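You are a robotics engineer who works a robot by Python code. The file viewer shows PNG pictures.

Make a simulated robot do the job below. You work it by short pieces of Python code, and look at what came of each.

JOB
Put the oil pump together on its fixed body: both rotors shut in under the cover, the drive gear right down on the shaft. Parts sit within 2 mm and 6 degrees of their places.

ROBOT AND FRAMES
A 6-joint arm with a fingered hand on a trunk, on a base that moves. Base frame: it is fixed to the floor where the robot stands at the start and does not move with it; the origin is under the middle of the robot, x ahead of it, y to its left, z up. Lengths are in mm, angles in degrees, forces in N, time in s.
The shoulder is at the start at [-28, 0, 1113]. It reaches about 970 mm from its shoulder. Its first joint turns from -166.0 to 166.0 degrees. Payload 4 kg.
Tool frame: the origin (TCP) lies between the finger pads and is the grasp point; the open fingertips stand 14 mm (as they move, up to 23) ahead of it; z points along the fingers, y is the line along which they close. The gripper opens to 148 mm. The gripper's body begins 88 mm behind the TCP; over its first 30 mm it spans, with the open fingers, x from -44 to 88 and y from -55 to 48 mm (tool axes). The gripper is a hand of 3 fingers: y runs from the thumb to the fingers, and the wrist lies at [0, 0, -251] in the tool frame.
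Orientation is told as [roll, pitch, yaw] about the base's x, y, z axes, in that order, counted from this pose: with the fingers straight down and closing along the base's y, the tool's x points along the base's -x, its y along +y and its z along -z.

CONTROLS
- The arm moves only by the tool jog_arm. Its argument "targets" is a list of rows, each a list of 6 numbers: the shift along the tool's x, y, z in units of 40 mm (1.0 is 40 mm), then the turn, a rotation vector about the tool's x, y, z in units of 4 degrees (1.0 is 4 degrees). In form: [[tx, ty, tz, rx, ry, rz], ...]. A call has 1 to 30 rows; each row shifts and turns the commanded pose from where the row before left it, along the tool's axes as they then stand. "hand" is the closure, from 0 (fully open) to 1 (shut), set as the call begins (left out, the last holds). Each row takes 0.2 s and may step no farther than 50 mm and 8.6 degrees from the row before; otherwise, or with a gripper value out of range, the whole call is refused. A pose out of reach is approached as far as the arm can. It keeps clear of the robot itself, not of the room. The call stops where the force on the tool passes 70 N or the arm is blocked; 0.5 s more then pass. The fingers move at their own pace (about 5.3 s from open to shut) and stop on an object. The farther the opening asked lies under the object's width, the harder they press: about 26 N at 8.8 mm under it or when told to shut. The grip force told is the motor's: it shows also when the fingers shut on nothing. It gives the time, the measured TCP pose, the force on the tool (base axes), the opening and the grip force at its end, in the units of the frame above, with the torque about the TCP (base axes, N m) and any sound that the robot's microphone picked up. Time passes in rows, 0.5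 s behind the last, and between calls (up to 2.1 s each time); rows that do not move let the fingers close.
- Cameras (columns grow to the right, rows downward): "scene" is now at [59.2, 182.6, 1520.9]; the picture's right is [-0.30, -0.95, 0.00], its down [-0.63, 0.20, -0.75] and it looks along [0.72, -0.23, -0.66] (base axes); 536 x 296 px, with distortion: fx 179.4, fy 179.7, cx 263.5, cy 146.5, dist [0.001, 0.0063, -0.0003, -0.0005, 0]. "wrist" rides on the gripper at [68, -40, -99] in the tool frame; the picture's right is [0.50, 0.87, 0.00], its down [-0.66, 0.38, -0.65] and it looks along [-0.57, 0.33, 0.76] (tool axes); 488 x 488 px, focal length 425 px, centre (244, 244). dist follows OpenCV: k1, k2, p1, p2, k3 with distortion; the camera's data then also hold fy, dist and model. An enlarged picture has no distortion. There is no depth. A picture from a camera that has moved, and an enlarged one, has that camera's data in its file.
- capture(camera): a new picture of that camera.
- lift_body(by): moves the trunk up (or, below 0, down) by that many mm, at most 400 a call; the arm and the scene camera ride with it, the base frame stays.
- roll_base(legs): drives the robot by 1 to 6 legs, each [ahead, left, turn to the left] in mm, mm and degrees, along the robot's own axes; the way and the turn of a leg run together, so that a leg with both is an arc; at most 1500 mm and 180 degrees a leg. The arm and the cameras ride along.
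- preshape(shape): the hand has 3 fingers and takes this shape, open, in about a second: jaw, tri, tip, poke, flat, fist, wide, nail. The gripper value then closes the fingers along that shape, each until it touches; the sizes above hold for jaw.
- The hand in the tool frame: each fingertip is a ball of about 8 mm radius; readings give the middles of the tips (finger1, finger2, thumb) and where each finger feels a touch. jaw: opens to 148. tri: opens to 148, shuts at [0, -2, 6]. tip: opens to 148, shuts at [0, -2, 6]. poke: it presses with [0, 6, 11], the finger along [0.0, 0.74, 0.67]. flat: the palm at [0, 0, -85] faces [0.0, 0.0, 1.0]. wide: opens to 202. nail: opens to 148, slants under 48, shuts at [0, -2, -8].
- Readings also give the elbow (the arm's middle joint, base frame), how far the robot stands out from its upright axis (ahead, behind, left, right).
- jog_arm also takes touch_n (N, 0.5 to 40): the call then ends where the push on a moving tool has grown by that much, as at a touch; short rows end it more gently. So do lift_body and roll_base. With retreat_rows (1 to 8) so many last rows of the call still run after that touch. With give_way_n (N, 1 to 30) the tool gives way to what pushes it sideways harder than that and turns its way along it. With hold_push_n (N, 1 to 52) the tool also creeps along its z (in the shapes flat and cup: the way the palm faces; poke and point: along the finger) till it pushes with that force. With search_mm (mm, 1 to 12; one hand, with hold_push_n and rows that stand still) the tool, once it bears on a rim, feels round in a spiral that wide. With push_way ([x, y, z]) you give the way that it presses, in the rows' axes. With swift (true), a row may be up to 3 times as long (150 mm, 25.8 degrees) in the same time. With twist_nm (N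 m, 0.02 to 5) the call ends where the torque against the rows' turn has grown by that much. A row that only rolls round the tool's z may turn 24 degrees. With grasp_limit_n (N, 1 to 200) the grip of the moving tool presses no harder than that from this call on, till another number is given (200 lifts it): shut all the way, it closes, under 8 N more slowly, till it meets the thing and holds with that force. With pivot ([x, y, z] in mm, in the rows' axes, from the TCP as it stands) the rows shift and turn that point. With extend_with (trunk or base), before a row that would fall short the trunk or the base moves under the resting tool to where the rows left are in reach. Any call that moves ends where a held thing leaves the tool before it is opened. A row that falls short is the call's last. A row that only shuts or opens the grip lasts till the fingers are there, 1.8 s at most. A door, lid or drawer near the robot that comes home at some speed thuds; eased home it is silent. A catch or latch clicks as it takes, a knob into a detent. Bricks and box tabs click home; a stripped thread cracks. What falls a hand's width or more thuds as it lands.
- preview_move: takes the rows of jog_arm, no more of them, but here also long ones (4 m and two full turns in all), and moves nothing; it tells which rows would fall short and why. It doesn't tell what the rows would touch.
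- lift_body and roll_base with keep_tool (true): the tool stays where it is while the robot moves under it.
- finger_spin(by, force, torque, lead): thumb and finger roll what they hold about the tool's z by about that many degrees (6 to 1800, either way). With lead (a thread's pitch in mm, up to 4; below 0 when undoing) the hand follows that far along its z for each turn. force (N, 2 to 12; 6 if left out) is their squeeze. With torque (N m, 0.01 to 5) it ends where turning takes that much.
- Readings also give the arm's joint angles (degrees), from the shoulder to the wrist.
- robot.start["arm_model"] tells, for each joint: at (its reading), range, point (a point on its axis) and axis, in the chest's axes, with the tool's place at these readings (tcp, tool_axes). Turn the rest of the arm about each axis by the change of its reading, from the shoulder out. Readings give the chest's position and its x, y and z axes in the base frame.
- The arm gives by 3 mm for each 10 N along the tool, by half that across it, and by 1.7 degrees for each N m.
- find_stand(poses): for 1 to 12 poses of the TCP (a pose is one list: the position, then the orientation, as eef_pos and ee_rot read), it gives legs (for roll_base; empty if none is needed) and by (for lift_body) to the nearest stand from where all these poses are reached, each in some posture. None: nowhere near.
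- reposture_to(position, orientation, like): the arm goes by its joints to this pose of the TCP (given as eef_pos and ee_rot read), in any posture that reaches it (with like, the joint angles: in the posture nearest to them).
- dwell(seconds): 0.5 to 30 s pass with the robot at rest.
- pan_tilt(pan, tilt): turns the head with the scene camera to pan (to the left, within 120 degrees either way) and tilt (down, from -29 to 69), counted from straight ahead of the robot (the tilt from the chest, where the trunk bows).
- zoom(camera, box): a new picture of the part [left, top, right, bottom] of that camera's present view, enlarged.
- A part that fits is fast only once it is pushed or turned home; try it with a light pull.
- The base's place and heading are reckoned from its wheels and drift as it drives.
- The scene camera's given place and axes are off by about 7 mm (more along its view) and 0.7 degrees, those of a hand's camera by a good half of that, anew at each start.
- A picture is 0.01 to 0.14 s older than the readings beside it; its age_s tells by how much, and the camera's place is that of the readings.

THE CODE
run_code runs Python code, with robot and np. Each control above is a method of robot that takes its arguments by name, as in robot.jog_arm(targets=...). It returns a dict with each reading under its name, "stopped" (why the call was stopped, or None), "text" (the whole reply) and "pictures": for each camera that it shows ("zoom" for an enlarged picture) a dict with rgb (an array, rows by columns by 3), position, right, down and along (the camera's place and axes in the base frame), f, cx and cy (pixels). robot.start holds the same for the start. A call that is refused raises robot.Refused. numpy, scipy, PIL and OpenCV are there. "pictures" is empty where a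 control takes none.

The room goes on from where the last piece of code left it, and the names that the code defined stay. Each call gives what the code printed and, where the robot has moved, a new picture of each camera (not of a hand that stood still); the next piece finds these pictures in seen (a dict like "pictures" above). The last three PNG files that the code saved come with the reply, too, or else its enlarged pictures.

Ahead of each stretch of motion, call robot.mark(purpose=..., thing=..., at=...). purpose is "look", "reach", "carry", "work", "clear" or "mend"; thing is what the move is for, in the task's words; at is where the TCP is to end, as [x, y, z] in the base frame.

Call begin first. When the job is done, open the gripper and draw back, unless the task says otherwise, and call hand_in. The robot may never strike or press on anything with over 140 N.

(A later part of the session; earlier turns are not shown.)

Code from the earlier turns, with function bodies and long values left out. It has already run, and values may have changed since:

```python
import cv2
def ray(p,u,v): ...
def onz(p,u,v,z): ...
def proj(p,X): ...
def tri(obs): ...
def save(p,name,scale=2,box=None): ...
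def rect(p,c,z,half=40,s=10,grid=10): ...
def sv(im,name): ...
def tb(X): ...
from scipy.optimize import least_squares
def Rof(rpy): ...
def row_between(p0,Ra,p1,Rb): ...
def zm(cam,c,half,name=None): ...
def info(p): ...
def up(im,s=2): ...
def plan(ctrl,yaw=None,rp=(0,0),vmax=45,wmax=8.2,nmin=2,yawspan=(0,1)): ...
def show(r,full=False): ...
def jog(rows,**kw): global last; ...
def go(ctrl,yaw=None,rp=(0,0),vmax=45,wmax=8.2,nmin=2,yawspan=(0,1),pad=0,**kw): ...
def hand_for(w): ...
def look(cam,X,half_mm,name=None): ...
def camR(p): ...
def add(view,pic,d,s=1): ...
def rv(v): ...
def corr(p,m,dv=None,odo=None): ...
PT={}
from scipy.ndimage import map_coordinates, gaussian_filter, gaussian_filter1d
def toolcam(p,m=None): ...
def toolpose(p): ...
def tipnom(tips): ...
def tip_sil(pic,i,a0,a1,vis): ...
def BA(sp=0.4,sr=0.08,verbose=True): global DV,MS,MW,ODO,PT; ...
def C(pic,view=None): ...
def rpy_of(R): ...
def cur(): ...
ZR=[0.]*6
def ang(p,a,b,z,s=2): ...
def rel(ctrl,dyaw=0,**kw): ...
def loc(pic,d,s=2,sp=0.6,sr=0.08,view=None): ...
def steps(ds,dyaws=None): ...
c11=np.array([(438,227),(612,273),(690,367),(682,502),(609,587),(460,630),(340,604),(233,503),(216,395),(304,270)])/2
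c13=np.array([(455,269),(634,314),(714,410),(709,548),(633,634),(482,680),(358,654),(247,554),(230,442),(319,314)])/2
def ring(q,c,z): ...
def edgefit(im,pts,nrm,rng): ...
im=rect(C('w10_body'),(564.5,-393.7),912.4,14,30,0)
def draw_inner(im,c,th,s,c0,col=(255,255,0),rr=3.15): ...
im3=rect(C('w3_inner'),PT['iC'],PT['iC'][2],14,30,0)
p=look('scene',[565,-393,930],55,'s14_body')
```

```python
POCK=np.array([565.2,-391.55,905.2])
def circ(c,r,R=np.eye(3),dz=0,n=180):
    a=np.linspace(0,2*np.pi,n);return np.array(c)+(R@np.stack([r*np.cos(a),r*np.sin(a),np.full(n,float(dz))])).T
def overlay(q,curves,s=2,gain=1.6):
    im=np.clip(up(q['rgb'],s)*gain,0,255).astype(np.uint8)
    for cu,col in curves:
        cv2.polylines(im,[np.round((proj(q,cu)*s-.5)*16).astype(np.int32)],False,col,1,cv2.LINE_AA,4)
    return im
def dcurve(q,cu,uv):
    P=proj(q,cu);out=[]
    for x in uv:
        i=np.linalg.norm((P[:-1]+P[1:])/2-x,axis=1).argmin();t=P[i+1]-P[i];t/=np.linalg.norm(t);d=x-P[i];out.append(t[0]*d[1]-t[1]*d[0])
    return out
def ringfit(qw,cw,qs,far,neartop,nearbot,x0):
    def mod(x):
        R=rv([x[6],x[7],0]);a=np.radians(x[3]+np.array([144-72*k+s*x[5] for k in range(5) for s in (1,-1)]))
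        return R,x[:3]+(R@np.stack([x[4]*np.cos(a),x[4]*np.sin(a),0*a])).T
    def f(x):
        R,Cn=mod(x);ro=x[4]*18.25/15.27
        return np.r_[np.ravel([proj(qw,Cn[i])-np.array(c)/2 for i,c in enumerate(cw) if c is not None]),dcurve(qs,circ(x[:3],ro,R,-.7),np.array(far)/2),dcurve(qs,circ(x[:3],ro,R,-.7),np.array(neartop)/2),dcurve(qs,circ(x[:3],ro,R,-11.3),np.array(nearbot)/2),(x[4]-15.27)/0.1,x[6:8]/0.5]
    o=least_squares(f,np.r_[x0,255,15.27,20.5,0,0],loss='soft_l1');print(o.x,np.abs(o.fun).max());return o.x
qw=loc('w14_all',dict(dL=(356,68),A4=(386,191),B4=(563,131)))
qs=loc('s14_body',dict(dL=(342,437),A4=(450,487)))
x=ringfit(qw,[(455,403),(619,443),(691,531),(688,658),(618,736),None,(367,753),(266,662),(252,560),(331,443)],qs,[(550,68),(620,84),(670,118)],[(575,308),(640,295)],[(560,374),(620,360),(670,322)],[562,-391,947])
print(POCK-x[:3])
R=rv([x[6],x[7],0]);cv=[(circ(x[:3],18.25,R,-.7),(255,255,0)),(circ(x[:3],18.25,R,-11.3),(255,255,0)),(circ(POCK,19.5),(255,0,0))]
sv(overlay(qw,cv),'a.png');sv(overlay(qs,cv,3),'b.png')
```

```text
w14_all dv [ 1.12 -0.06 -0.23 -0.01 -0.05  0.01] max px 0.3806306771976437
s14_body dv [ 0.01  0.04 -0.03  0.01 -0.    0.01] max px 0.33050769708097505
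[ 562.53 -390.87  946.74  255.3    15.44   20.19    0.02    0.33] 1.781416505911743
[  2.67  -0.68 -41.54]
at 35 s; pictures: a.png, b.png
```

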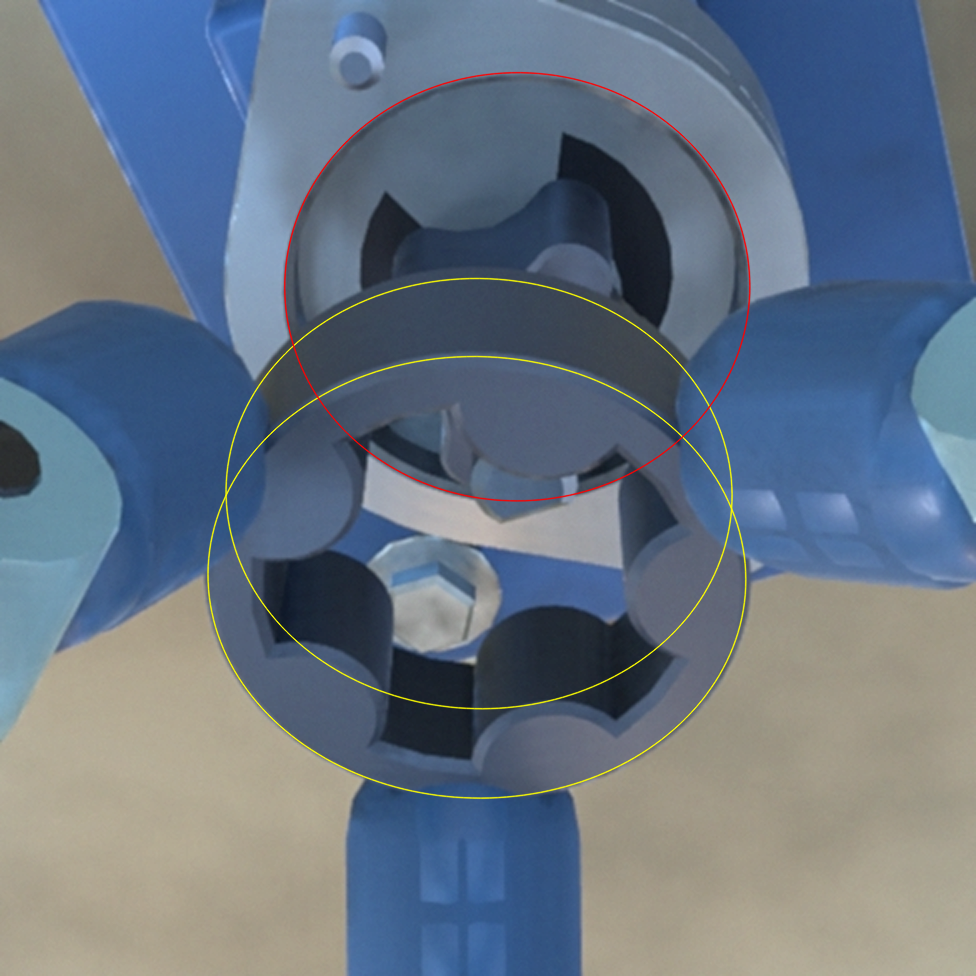

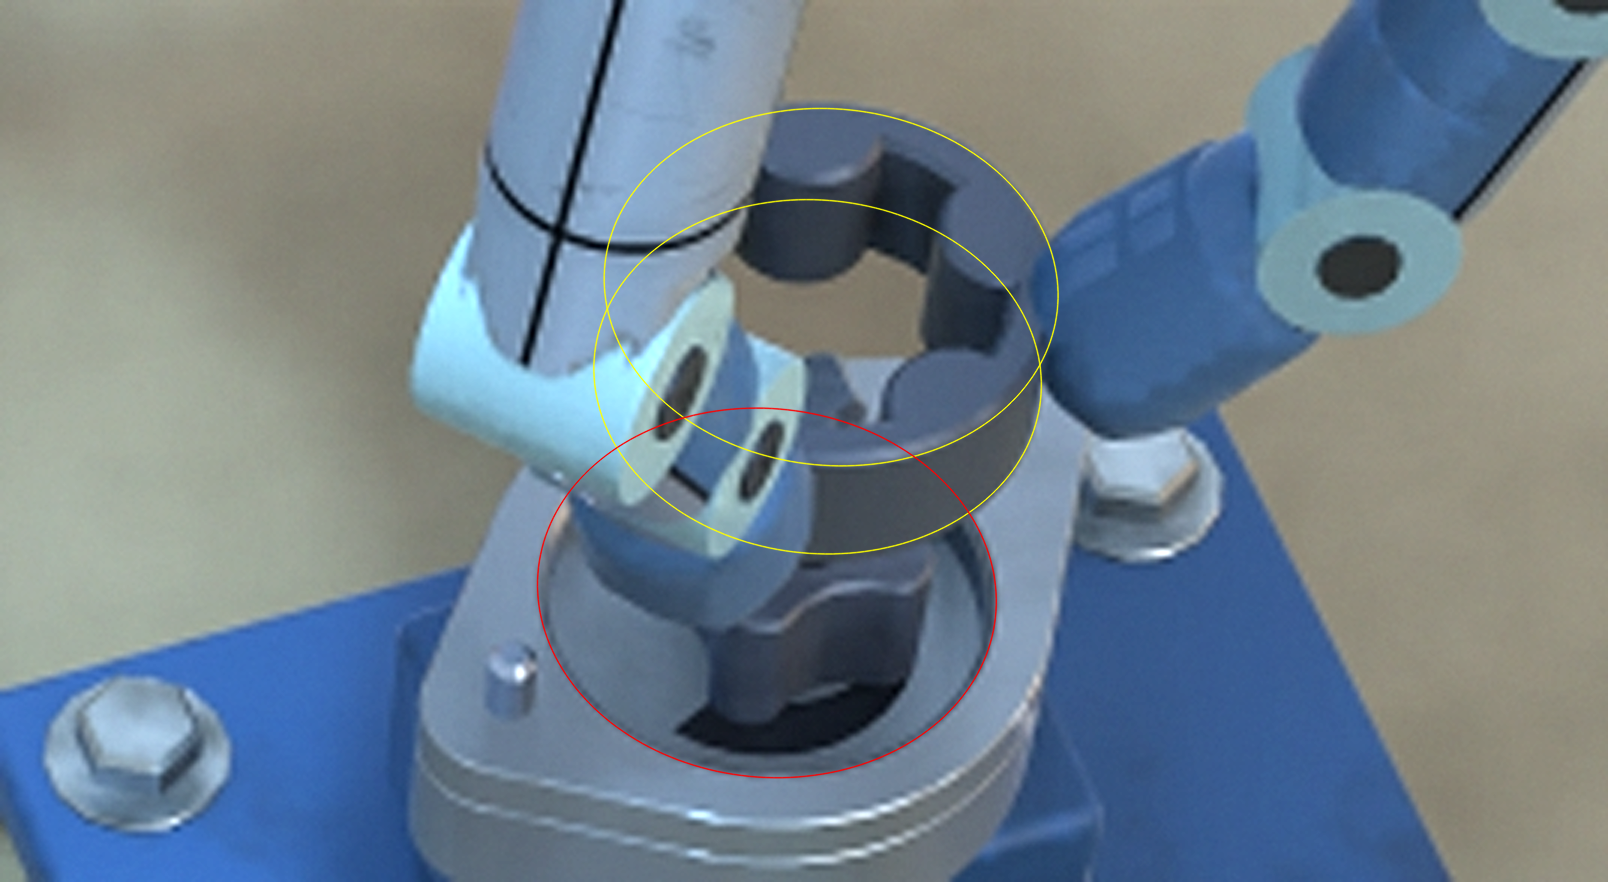

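```python
r=rel([[2.7,-0.7,-3],[2.7,-0.7,-19.5]],dyaw=-0.1,rp=(-0.95,-0.1),vmax=5)
print(cur())
p=zm('wrist',(244,190),110,'w15_all');save(p,'a.png')
p=look('scene',[565,-393,918],45,'s15_body');save(p,'b.png')
```

```text
time: 36.8 | eef_pos: [566.4, -389.4, 931.6] | ee_rot: [-0.8, -0.2, -155.3] | contact_force: [-0.9, 0.0, -0.6] | torque: [-0.01, 0.03, -0.02] | grip_width: 32.9 | finger_force: 10.8 | fingertips: [[22.2, 12.2, 5.0], [-19.8, 11.6, 6.3], [-0.1, -22.9, 5.5]] | touch: [[16.9, 10.2, 5.0], [-15.3, 9.9, 6.7], [-0.6, -17.8, 4.7]] | joint angles: [22.6, 17.4, 0.0, 118.2, 5.8, 37.7, 38.8] | joints allow a turn about the tool's z of: [130.0, -210.0] | robot x, y, heading: [198.2, -237.1, 0.2] | chest position: [137.9, -237.7, 1118.3] | stopped: None
(array([ 566.28, -390.66,  931.91]), array([  -0.76,   -0.27, -155.31]))
at 37 s; pictures: scene, wrist, a.png, b.png
```

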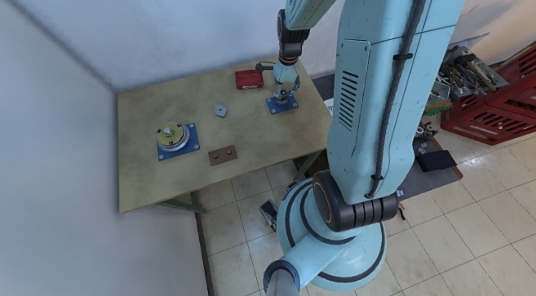

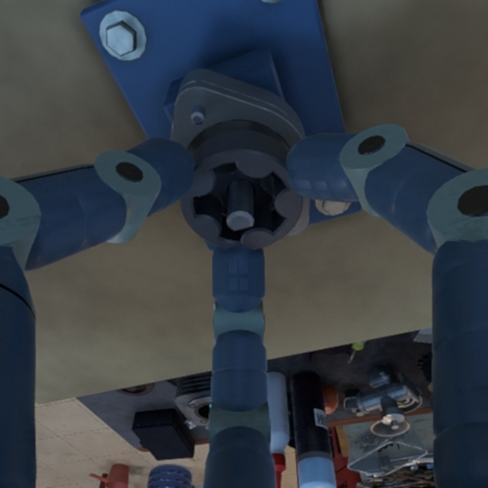

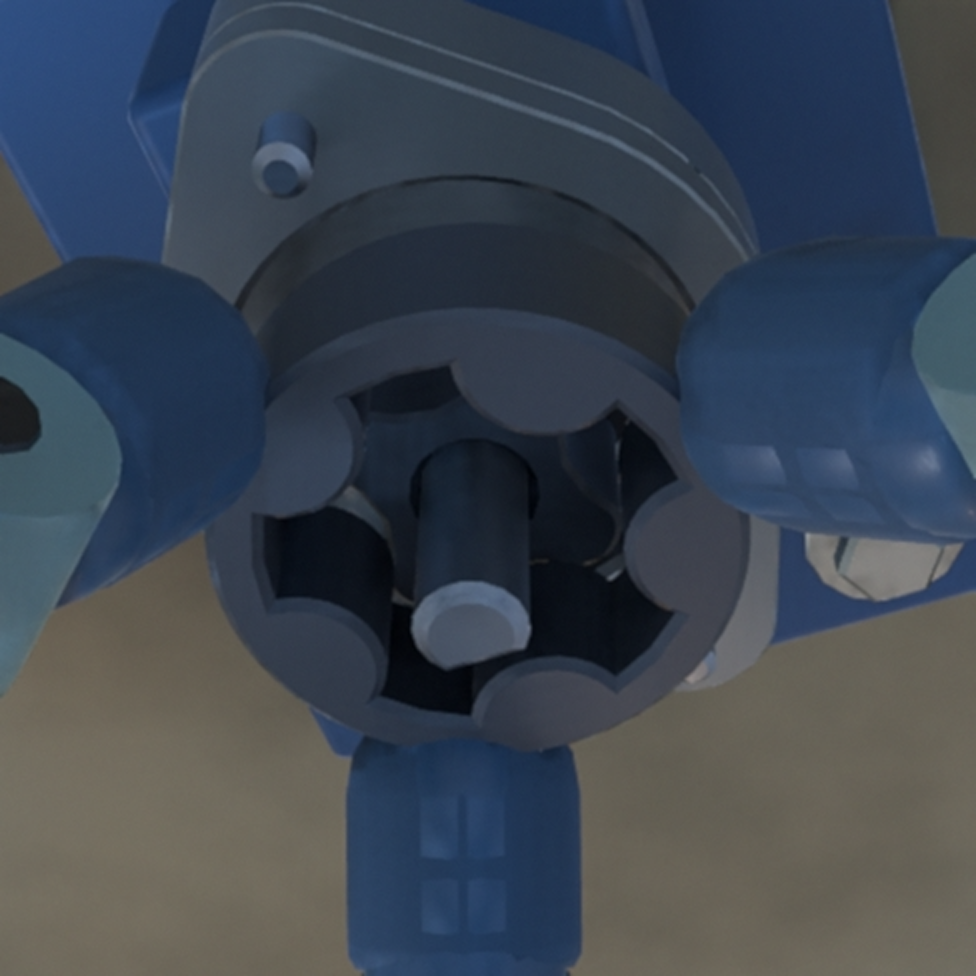

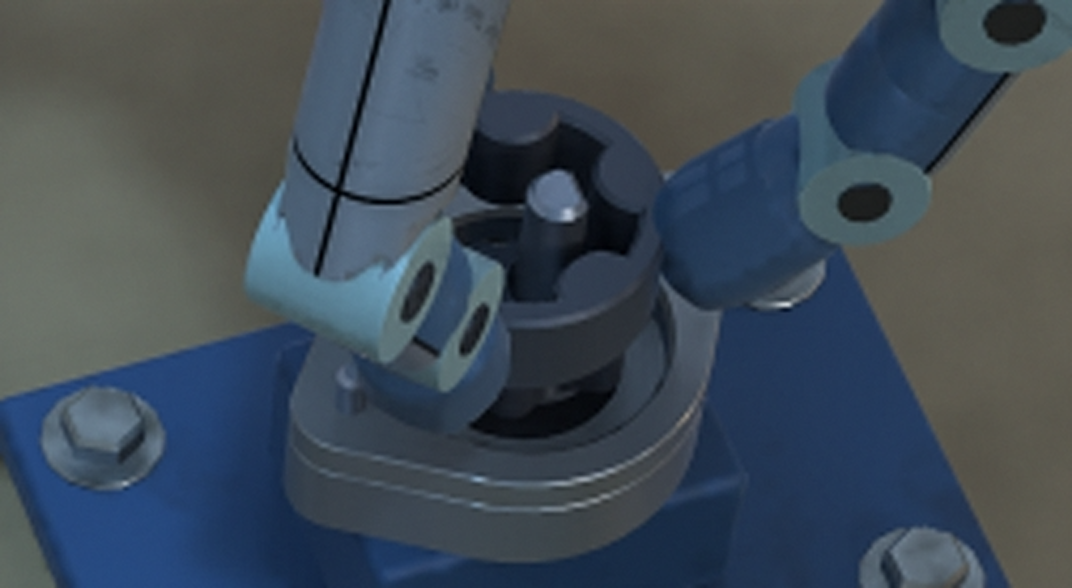

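```python
qw=loc('w15_all',dict(dL=(279,178),sh=(470,638),dR=(690,672)))
qs=loc('s15_body',dict(dL=(351,372),sh=(557,188)))
x=ringfit(qw,[(455,359),(619,399),(691,487),(688,614),(618,692),None,(367,709),(266,618),(252,516),(331,399)],qs,[(520,90),(590,108),(640,146)],[(545,328),(610,314)],[(530,389),(590,375),(637,338)],[565,-391,927])
print(POCK-x[:3])
R=rv([x[6],x[7],0]);cv=[(circ(x[:3],18.45,R,-.7),(255,255,0)),(circ(x[:3],18.45,R,-12),(255,255,0)),(circ(POCK,19.5),(255,0,0)),(circ(PT['sh'],4,dz=-1.2),(255,0,0))]
sv(overlay(qw,cv),'a.png');sv(overlay(qs,cv,3),'b.png')
```

```text
w15_all dv [ 0.13  0.47 -0.21  0.03 -0.03  0.03] max px 0.7122219791156681
s15_body dv [-0.03 -0.   -0.1   0.01  0.01 -0.01] max px 0.5181927073202814
[ 567.14 -390.91  926.54  254.93   15.52   20.2    -0.05    0.24] 2.4521500994519663
[ -1.94  -0.64 -21.34]
at 37 s; pictures: a.png, b.png
```

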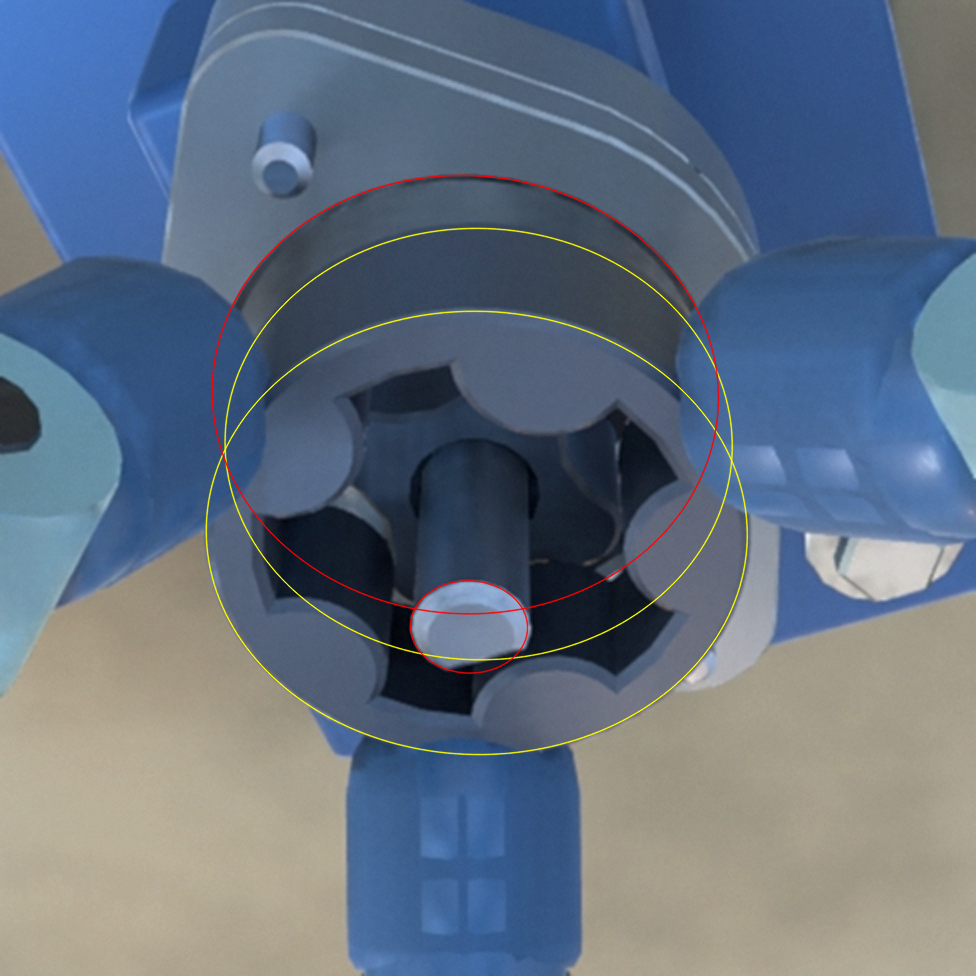

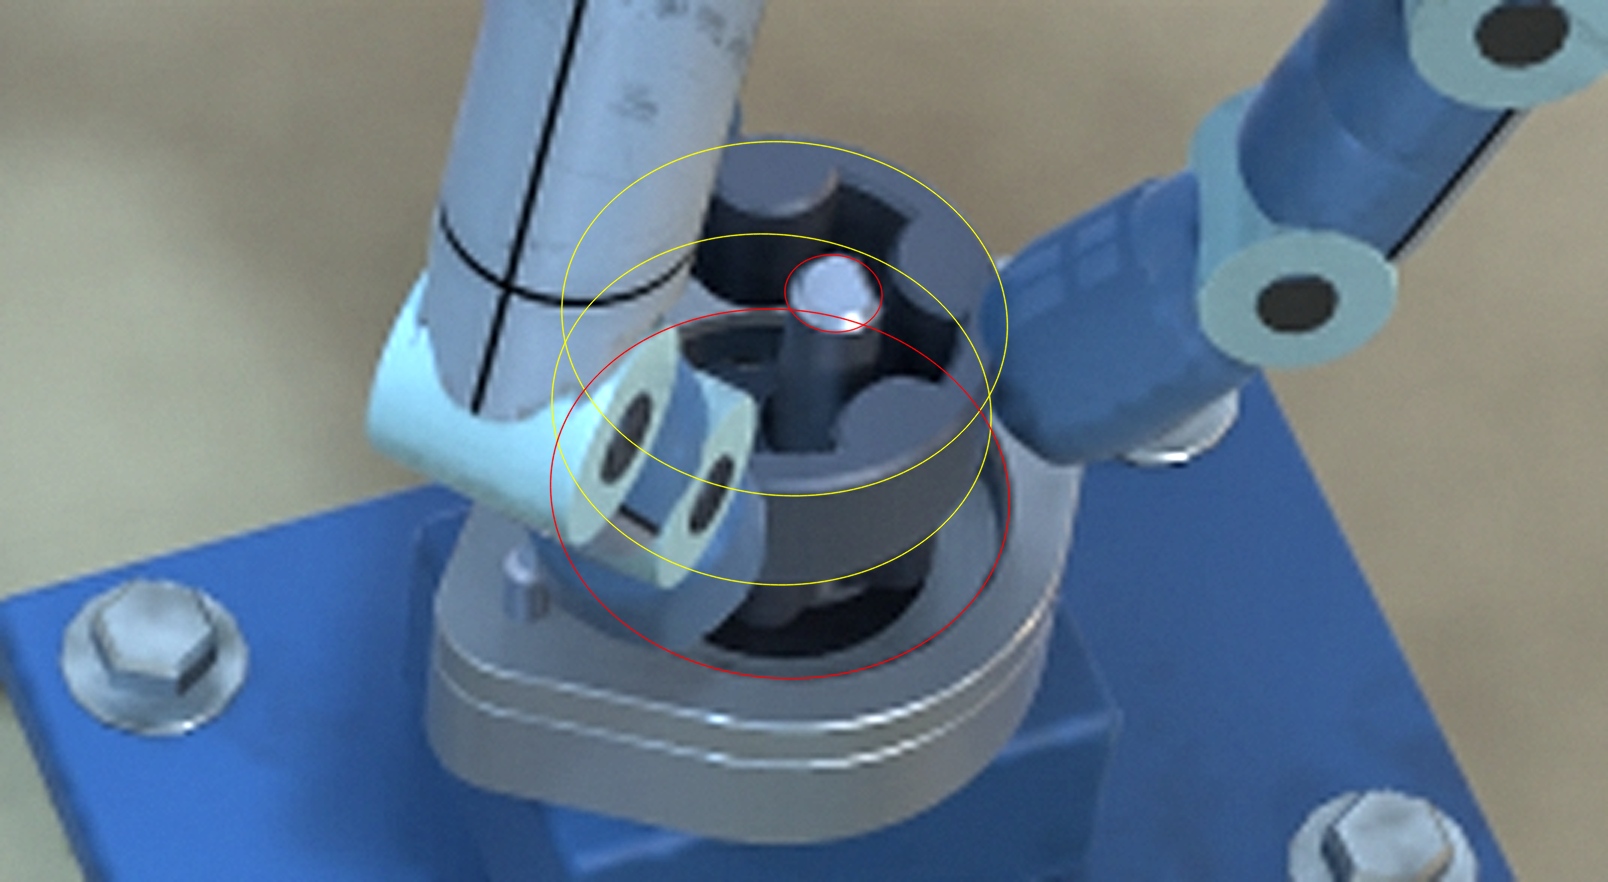

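```python
r=jog(steps([[-1.2,-0.5,-0.2],[-0.5,-0.25,-0.4],[0,0,-0.6]]+[[0,0,-0.8]]*4+[[0,0,-1.3]]*6,[0.2]),touch_n=3.5)
print(cur())
p=zm('wrist',(244,190),110,'w16_all');save(p,'a.png')
p=look('scene',[565,-393,918],45,'s16_body');save(p,'b.png')
```

```text
time: 39.7 | eef_pos: [565.3, -392.4, 921.2] | ee_rot: [-0.8, -0.3, -155.3] | contact_force: [-1.5, 0.3, 1.9] | torque: [-0.05, 0.01, 0.02] | grip_width: 33.3 | finger_force: 10.4 | fingertips: [[22.2, 12.2, 5.0], [-19.8, 11.6, 6.3], [-0.8, -23.9, 5.8]] | touch: [[16.7, 10.0, 5.9], [-15.2, 8.7, 6.5], [0.4, -17.0, 5.0]] | joint angles: [22.9, 18.6, 0.0, 118.6, 6.1, 36.1, 38.2] | joints allow a turn about the tool's z of: [130.0, -210.0] | robot x, y, heading: [198.2, -237.1, 0.2] | chest position: [137.8, -237.7, 1118.3] | stopped: None
(array([ 563.87, -392.78,  920.45]), array([  -0.82,   -0.34, -155.35]))
at 40 s; pictures: scene, wrist, a.png, b.png
```

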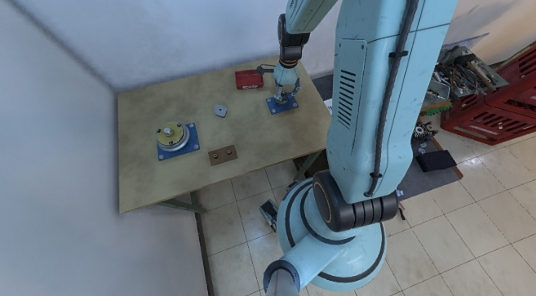

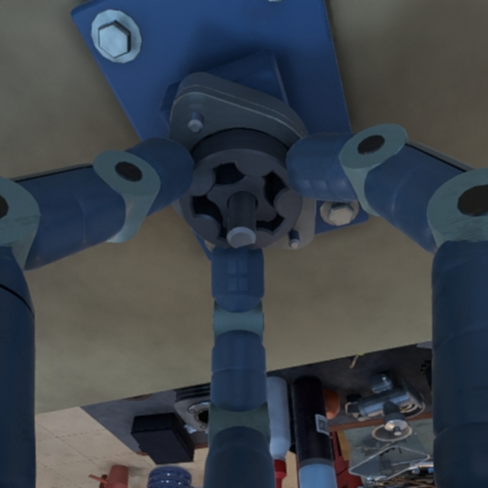

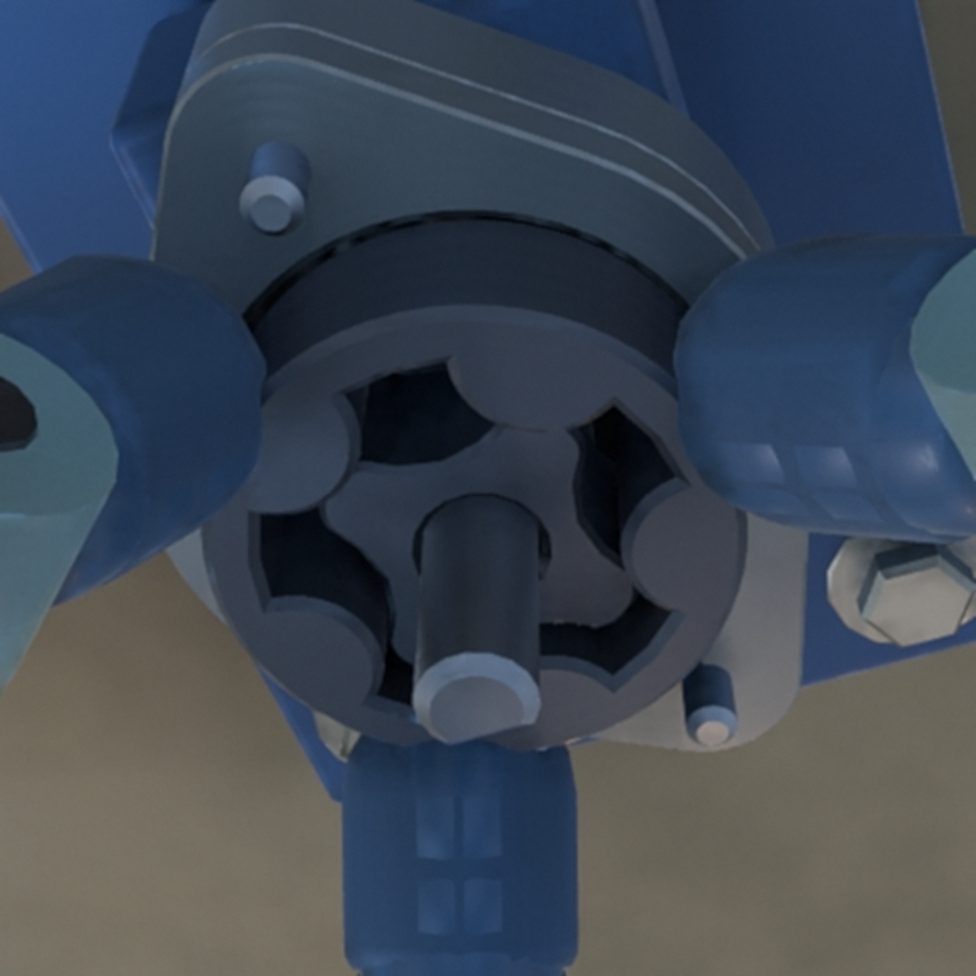

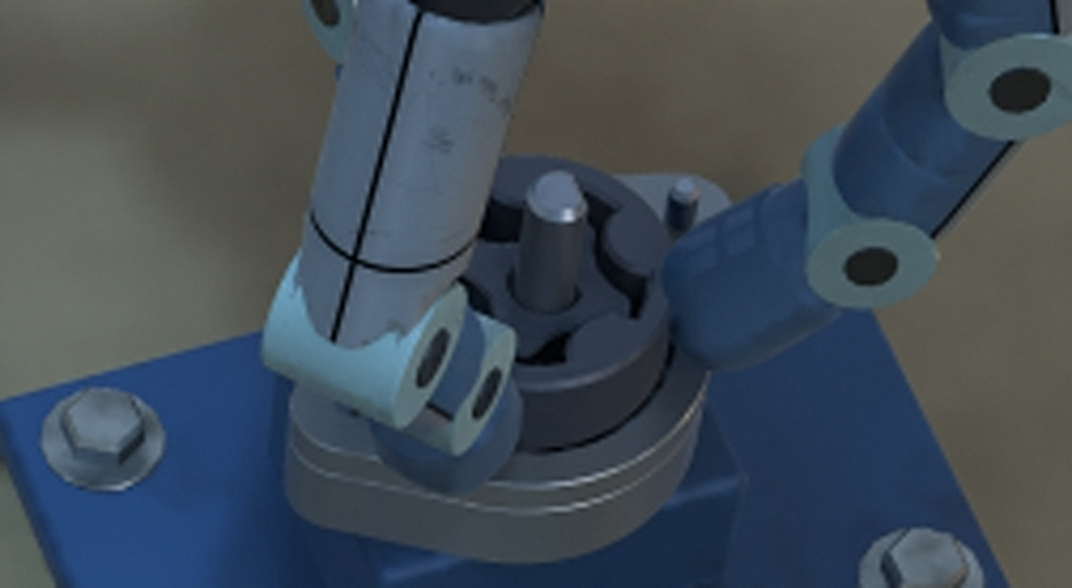

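```python
robot.mark(purpose='clear',thing='outer rotor',at=[564,-392,956])
r=jog([ZR]*2+steps([[0,0,3],[0,0,7],[0,0,11],[0,0,10],[0,0,5]]),hand=hand_for(68))
print(cur())
p=look('wrist',[565,-393,908],37,'w17_body');save(p,'a.png')
p=look('scene',[565,-393,910],45,'s17_body');save(p,'b.png')
```

```text
time: 42.4 | eef_pos: [563.1, -392.4, 954.4] | ee_rot: [-0.8, -0.2, -155.3] | contact_force: [-0.5, 1.1, 0.7] | torque: [-0.04, 0.0, 0.02] | grip_width: 68.5 | finger_force: 0.0 | fingertips: [[37.4, 20.6, 6.6], [-36.9, 20.8, 5.6], [-0.8, -42.0, 5.6]] | joint angles: [23.2, 14.6, 0.0, 117.6, 5.5, 41.1, 38.6] | joints allow a turn about the tool's z of: [130.0, -210.0] | robot x, y, heading: [198.2, -237.1, 0.2] | chest position: [138.0, -237.8, 1118.3] | stopped: None
(array([ 564.5 , -391.7 ,  955.83]), array([  -0.88,   -0.19, -155.33]))
at 42 s; pictures: scene, wrist, a.png, b.png
```

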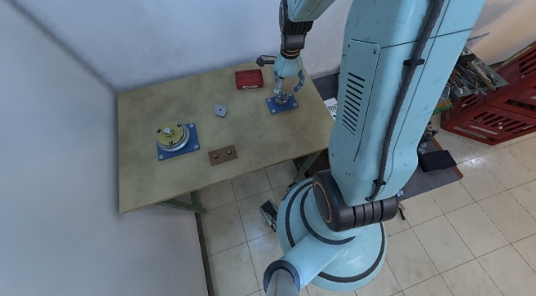

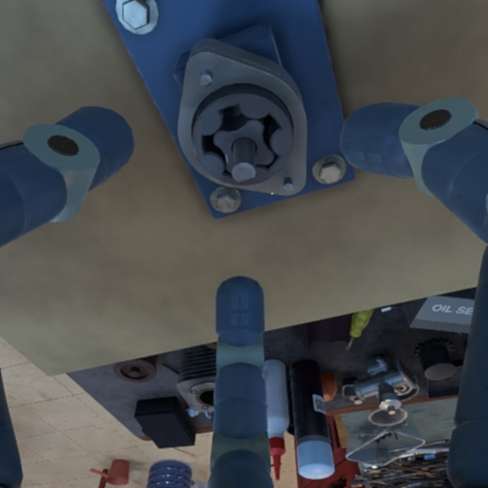

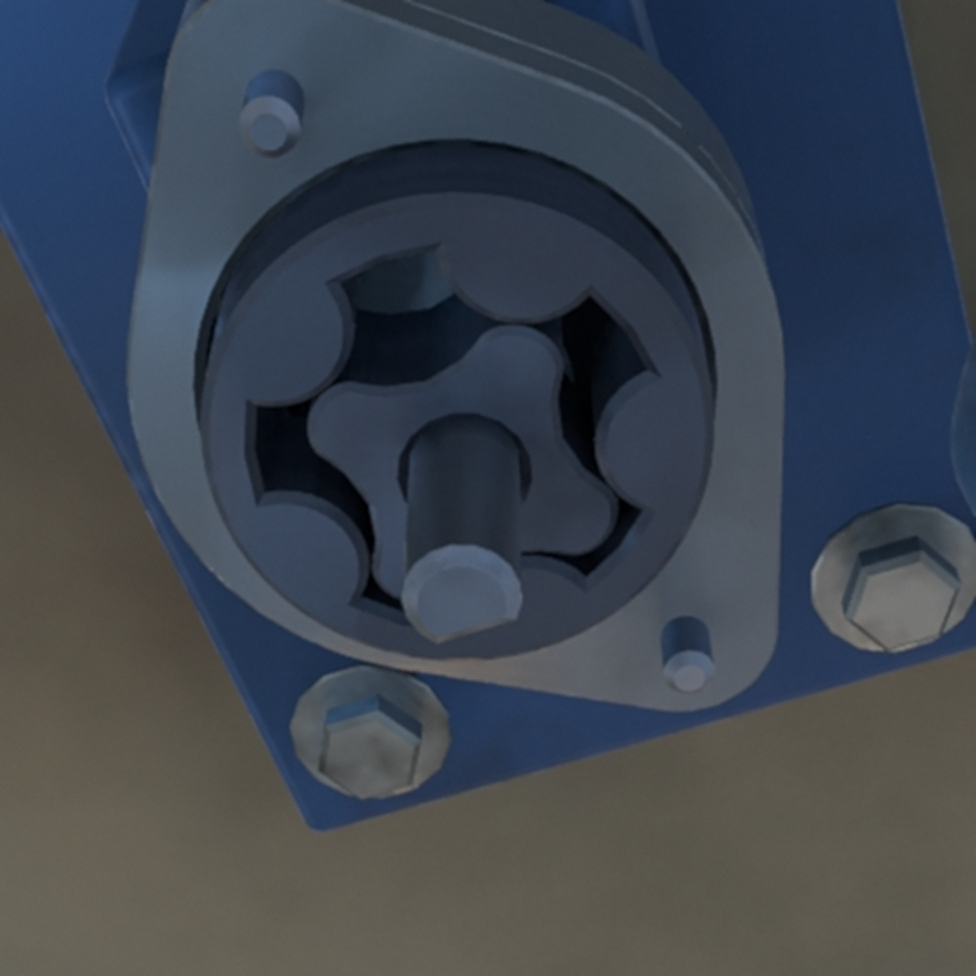

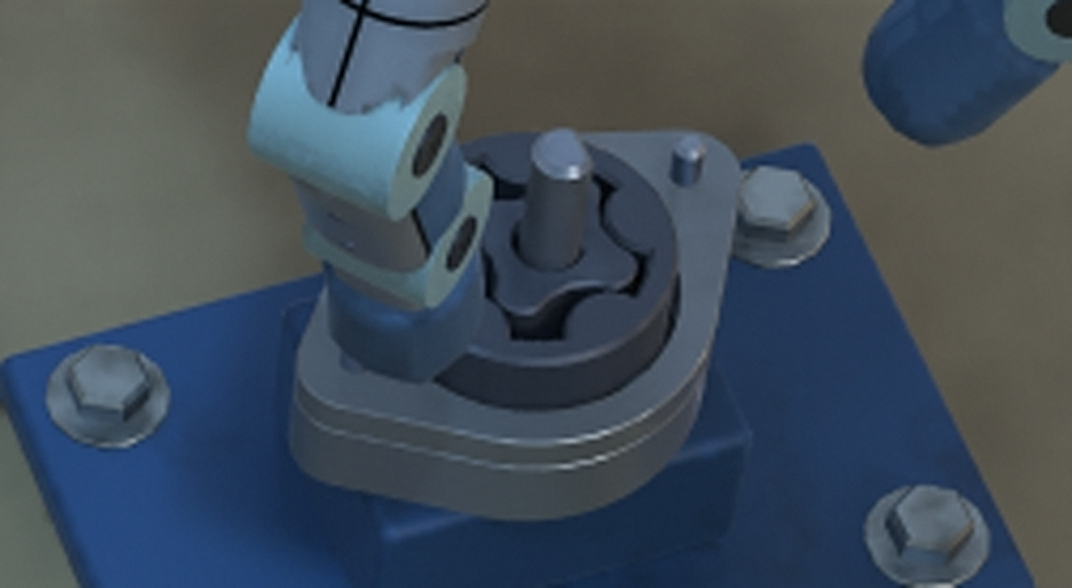

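```python
qw=loc('w17_body',dict(dL=(269,132),sh=(461,600),dR=(689,678)))
qs=loc('s17_body',dict(dR=(689,143),sh=(562,147)))
cv=[(circ([565.2,-391.55,912.6],18.45,dz=-.7),(255,255,0)),(circ([564.5,-393.7,912.6],4.8),(0,255,0)),(circ(POCK,19.5),(255,0,0))]
sv(np.hstack([overlay(qw,cv)[100:688,100:850],overlay(qs,cv)[:588,250:850]]),'a.png')
p=zm('wrist',(232,122),122,'w17_plate');save(p,'b.png',2.5)
p=look('scene',[565,-393,880],110,'s17_plate');save(p,'c.png',2.5)
```

```text
w17_body dv [-0.35 -0.2  -0.21  0.04 -0.    0.03] max px 1.2814784917351858
s17_body dv [-0.07  0.02 -0.08  0.01  0.01  0.  ] max px 0.28114176605356533
at 42 s; pictures: a.png, b.png, c.png
```

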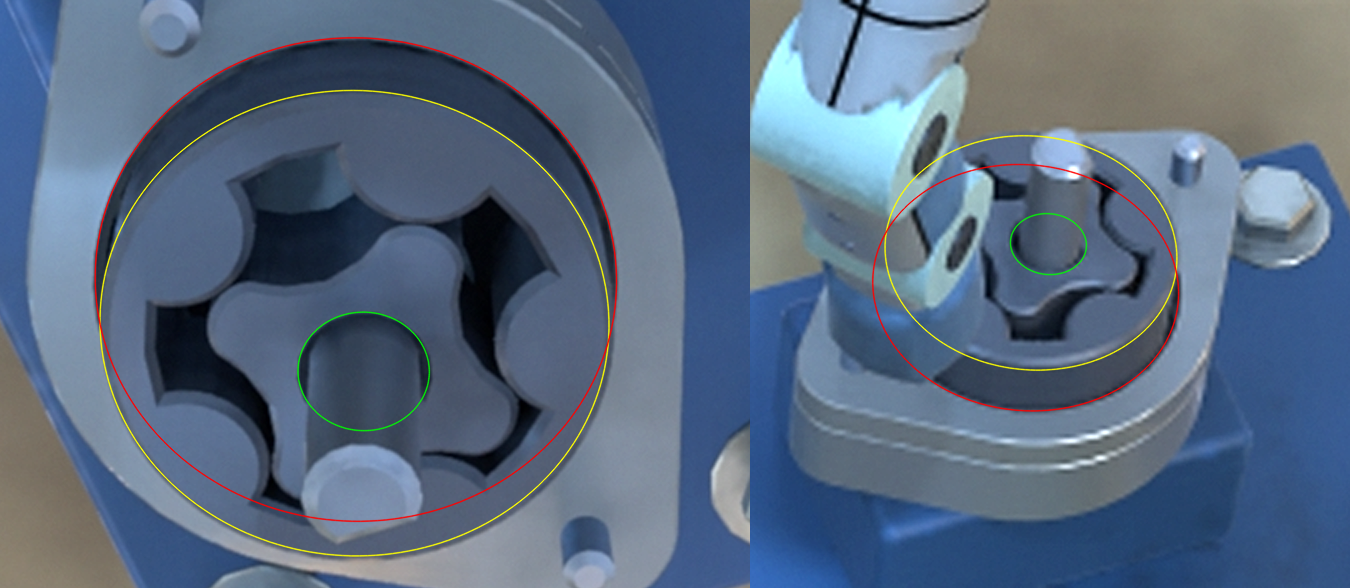

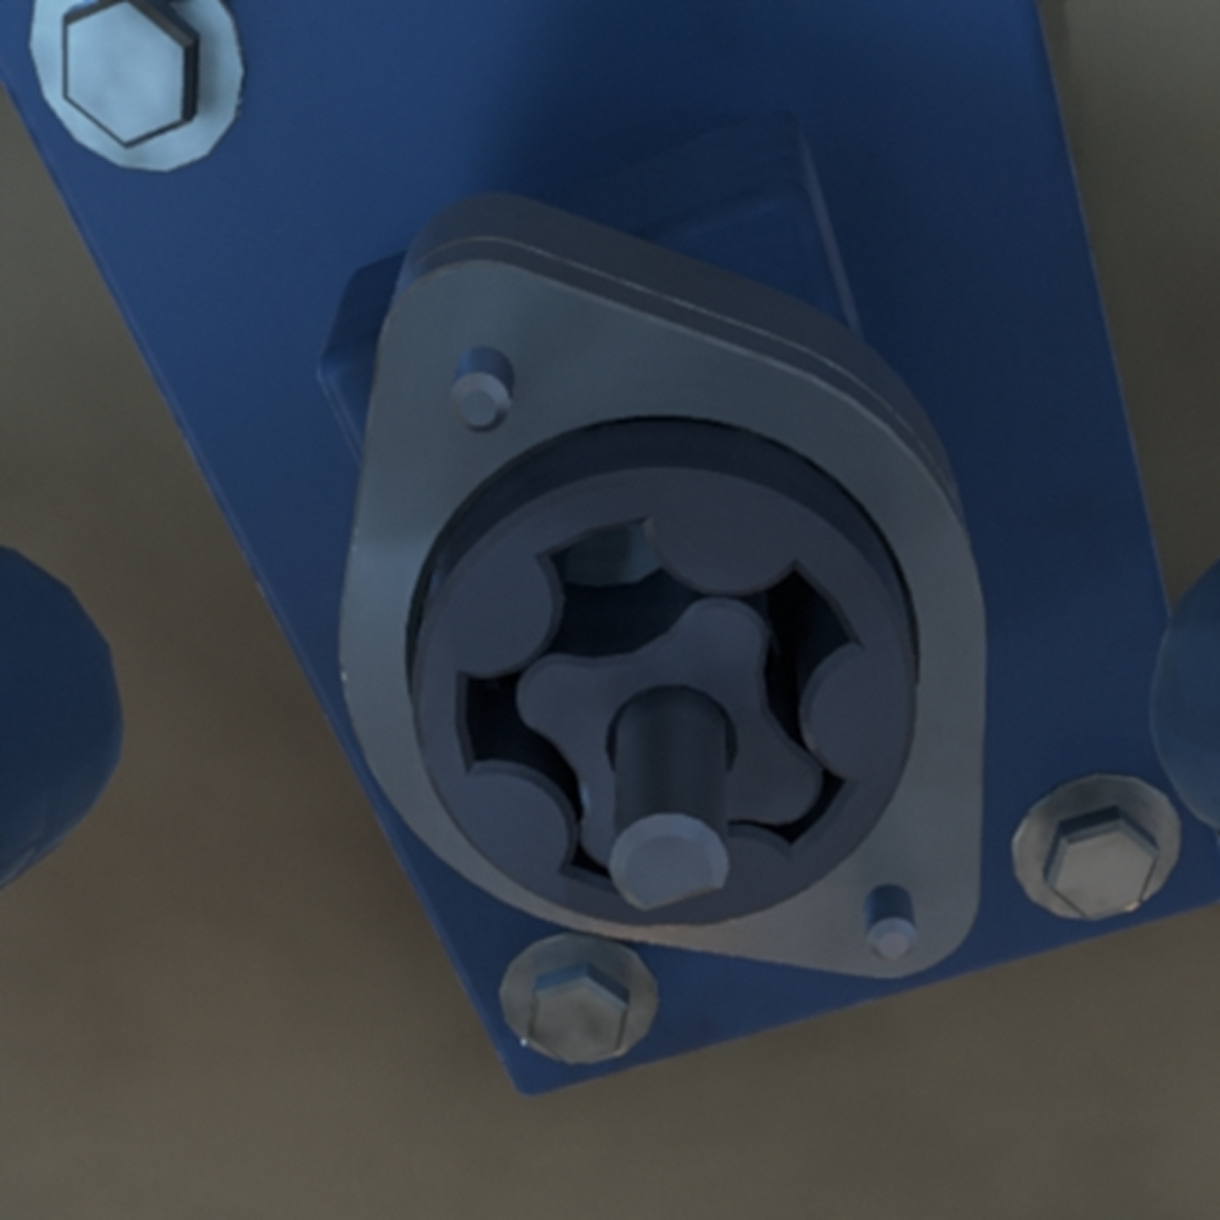

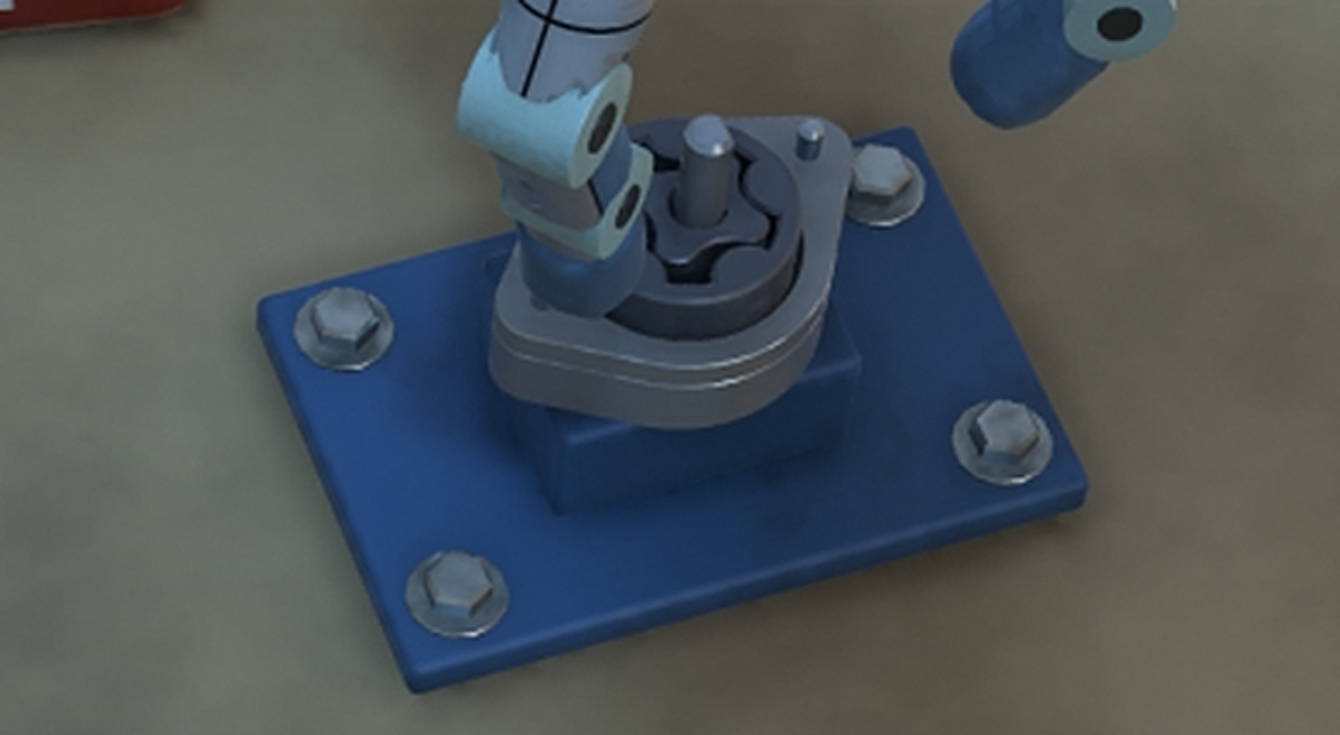

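```python
add('w17','w17_plate',dict(dL=(479,408),sh=(667,866),dR=(892,943),bNL=(122,73),bNR=(580,1022),bFR=(1101,874)),2.5)
add('s17','s17_plate',dict(dR=(811,127),sh=(709,130),bNL=(459,579),bNR=(1008,425),bFR=(882,168),bFL=(343,312)),2.5)
add('w10','w10_body',dict(bNR=(459,772)),2);add('w16','w16_all',dict(dL=(270,214),dR=(713,733),sh=(475,712),bFR=(920,607)),2)
robot.mark(purpose='reach',thing='cover',at=[672.2,-162.2,875.7])
r=go([[630,-250,975],[672.2,-162.2,950],[672.2,-162.2,925],[672.2,-162.2,880.5]],yaw=-181.7,vmax=32)
print(cur())
p=zm('wrist',(244,200),125,'w18_all');save(p,'a.png')
p=look('scene',PT['cC'],50,'s18_cover');save(p,'b.png')
```

```text
time: 45.0 | eef_pos: [670.3, -162.0, 881.8] | ee_rot: [0.2, -0.3, 178.5] | contact_force: [0.0, 0.0, 0.2] | torque: [0.01, 0.01, -0.02] | grip_width: 68.5 | finger_force: 0.1 | fingertips: [[37.4, 20.6, 6.6], [-36.9, 20.8, 5.6], [-0.8, -42.0, 5.6]] | joint angles: [-8.1, 30.8, 0.0, 103.0, -2.2, 38.4, 101.7] | joints allow a turn about the tool's z of: [70.0, -270.0] | robot x, y, heading: [198.2, -237.1, 0.2] | chest position: [138.1, -237.7, 1118.3] | stopped: None
(array([ 669.36, -161.85,  881.19]), array([   0.25,   -0.35, -181.38]))
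at 45 s; pictures: scene, wrist, a.png, b.png
```

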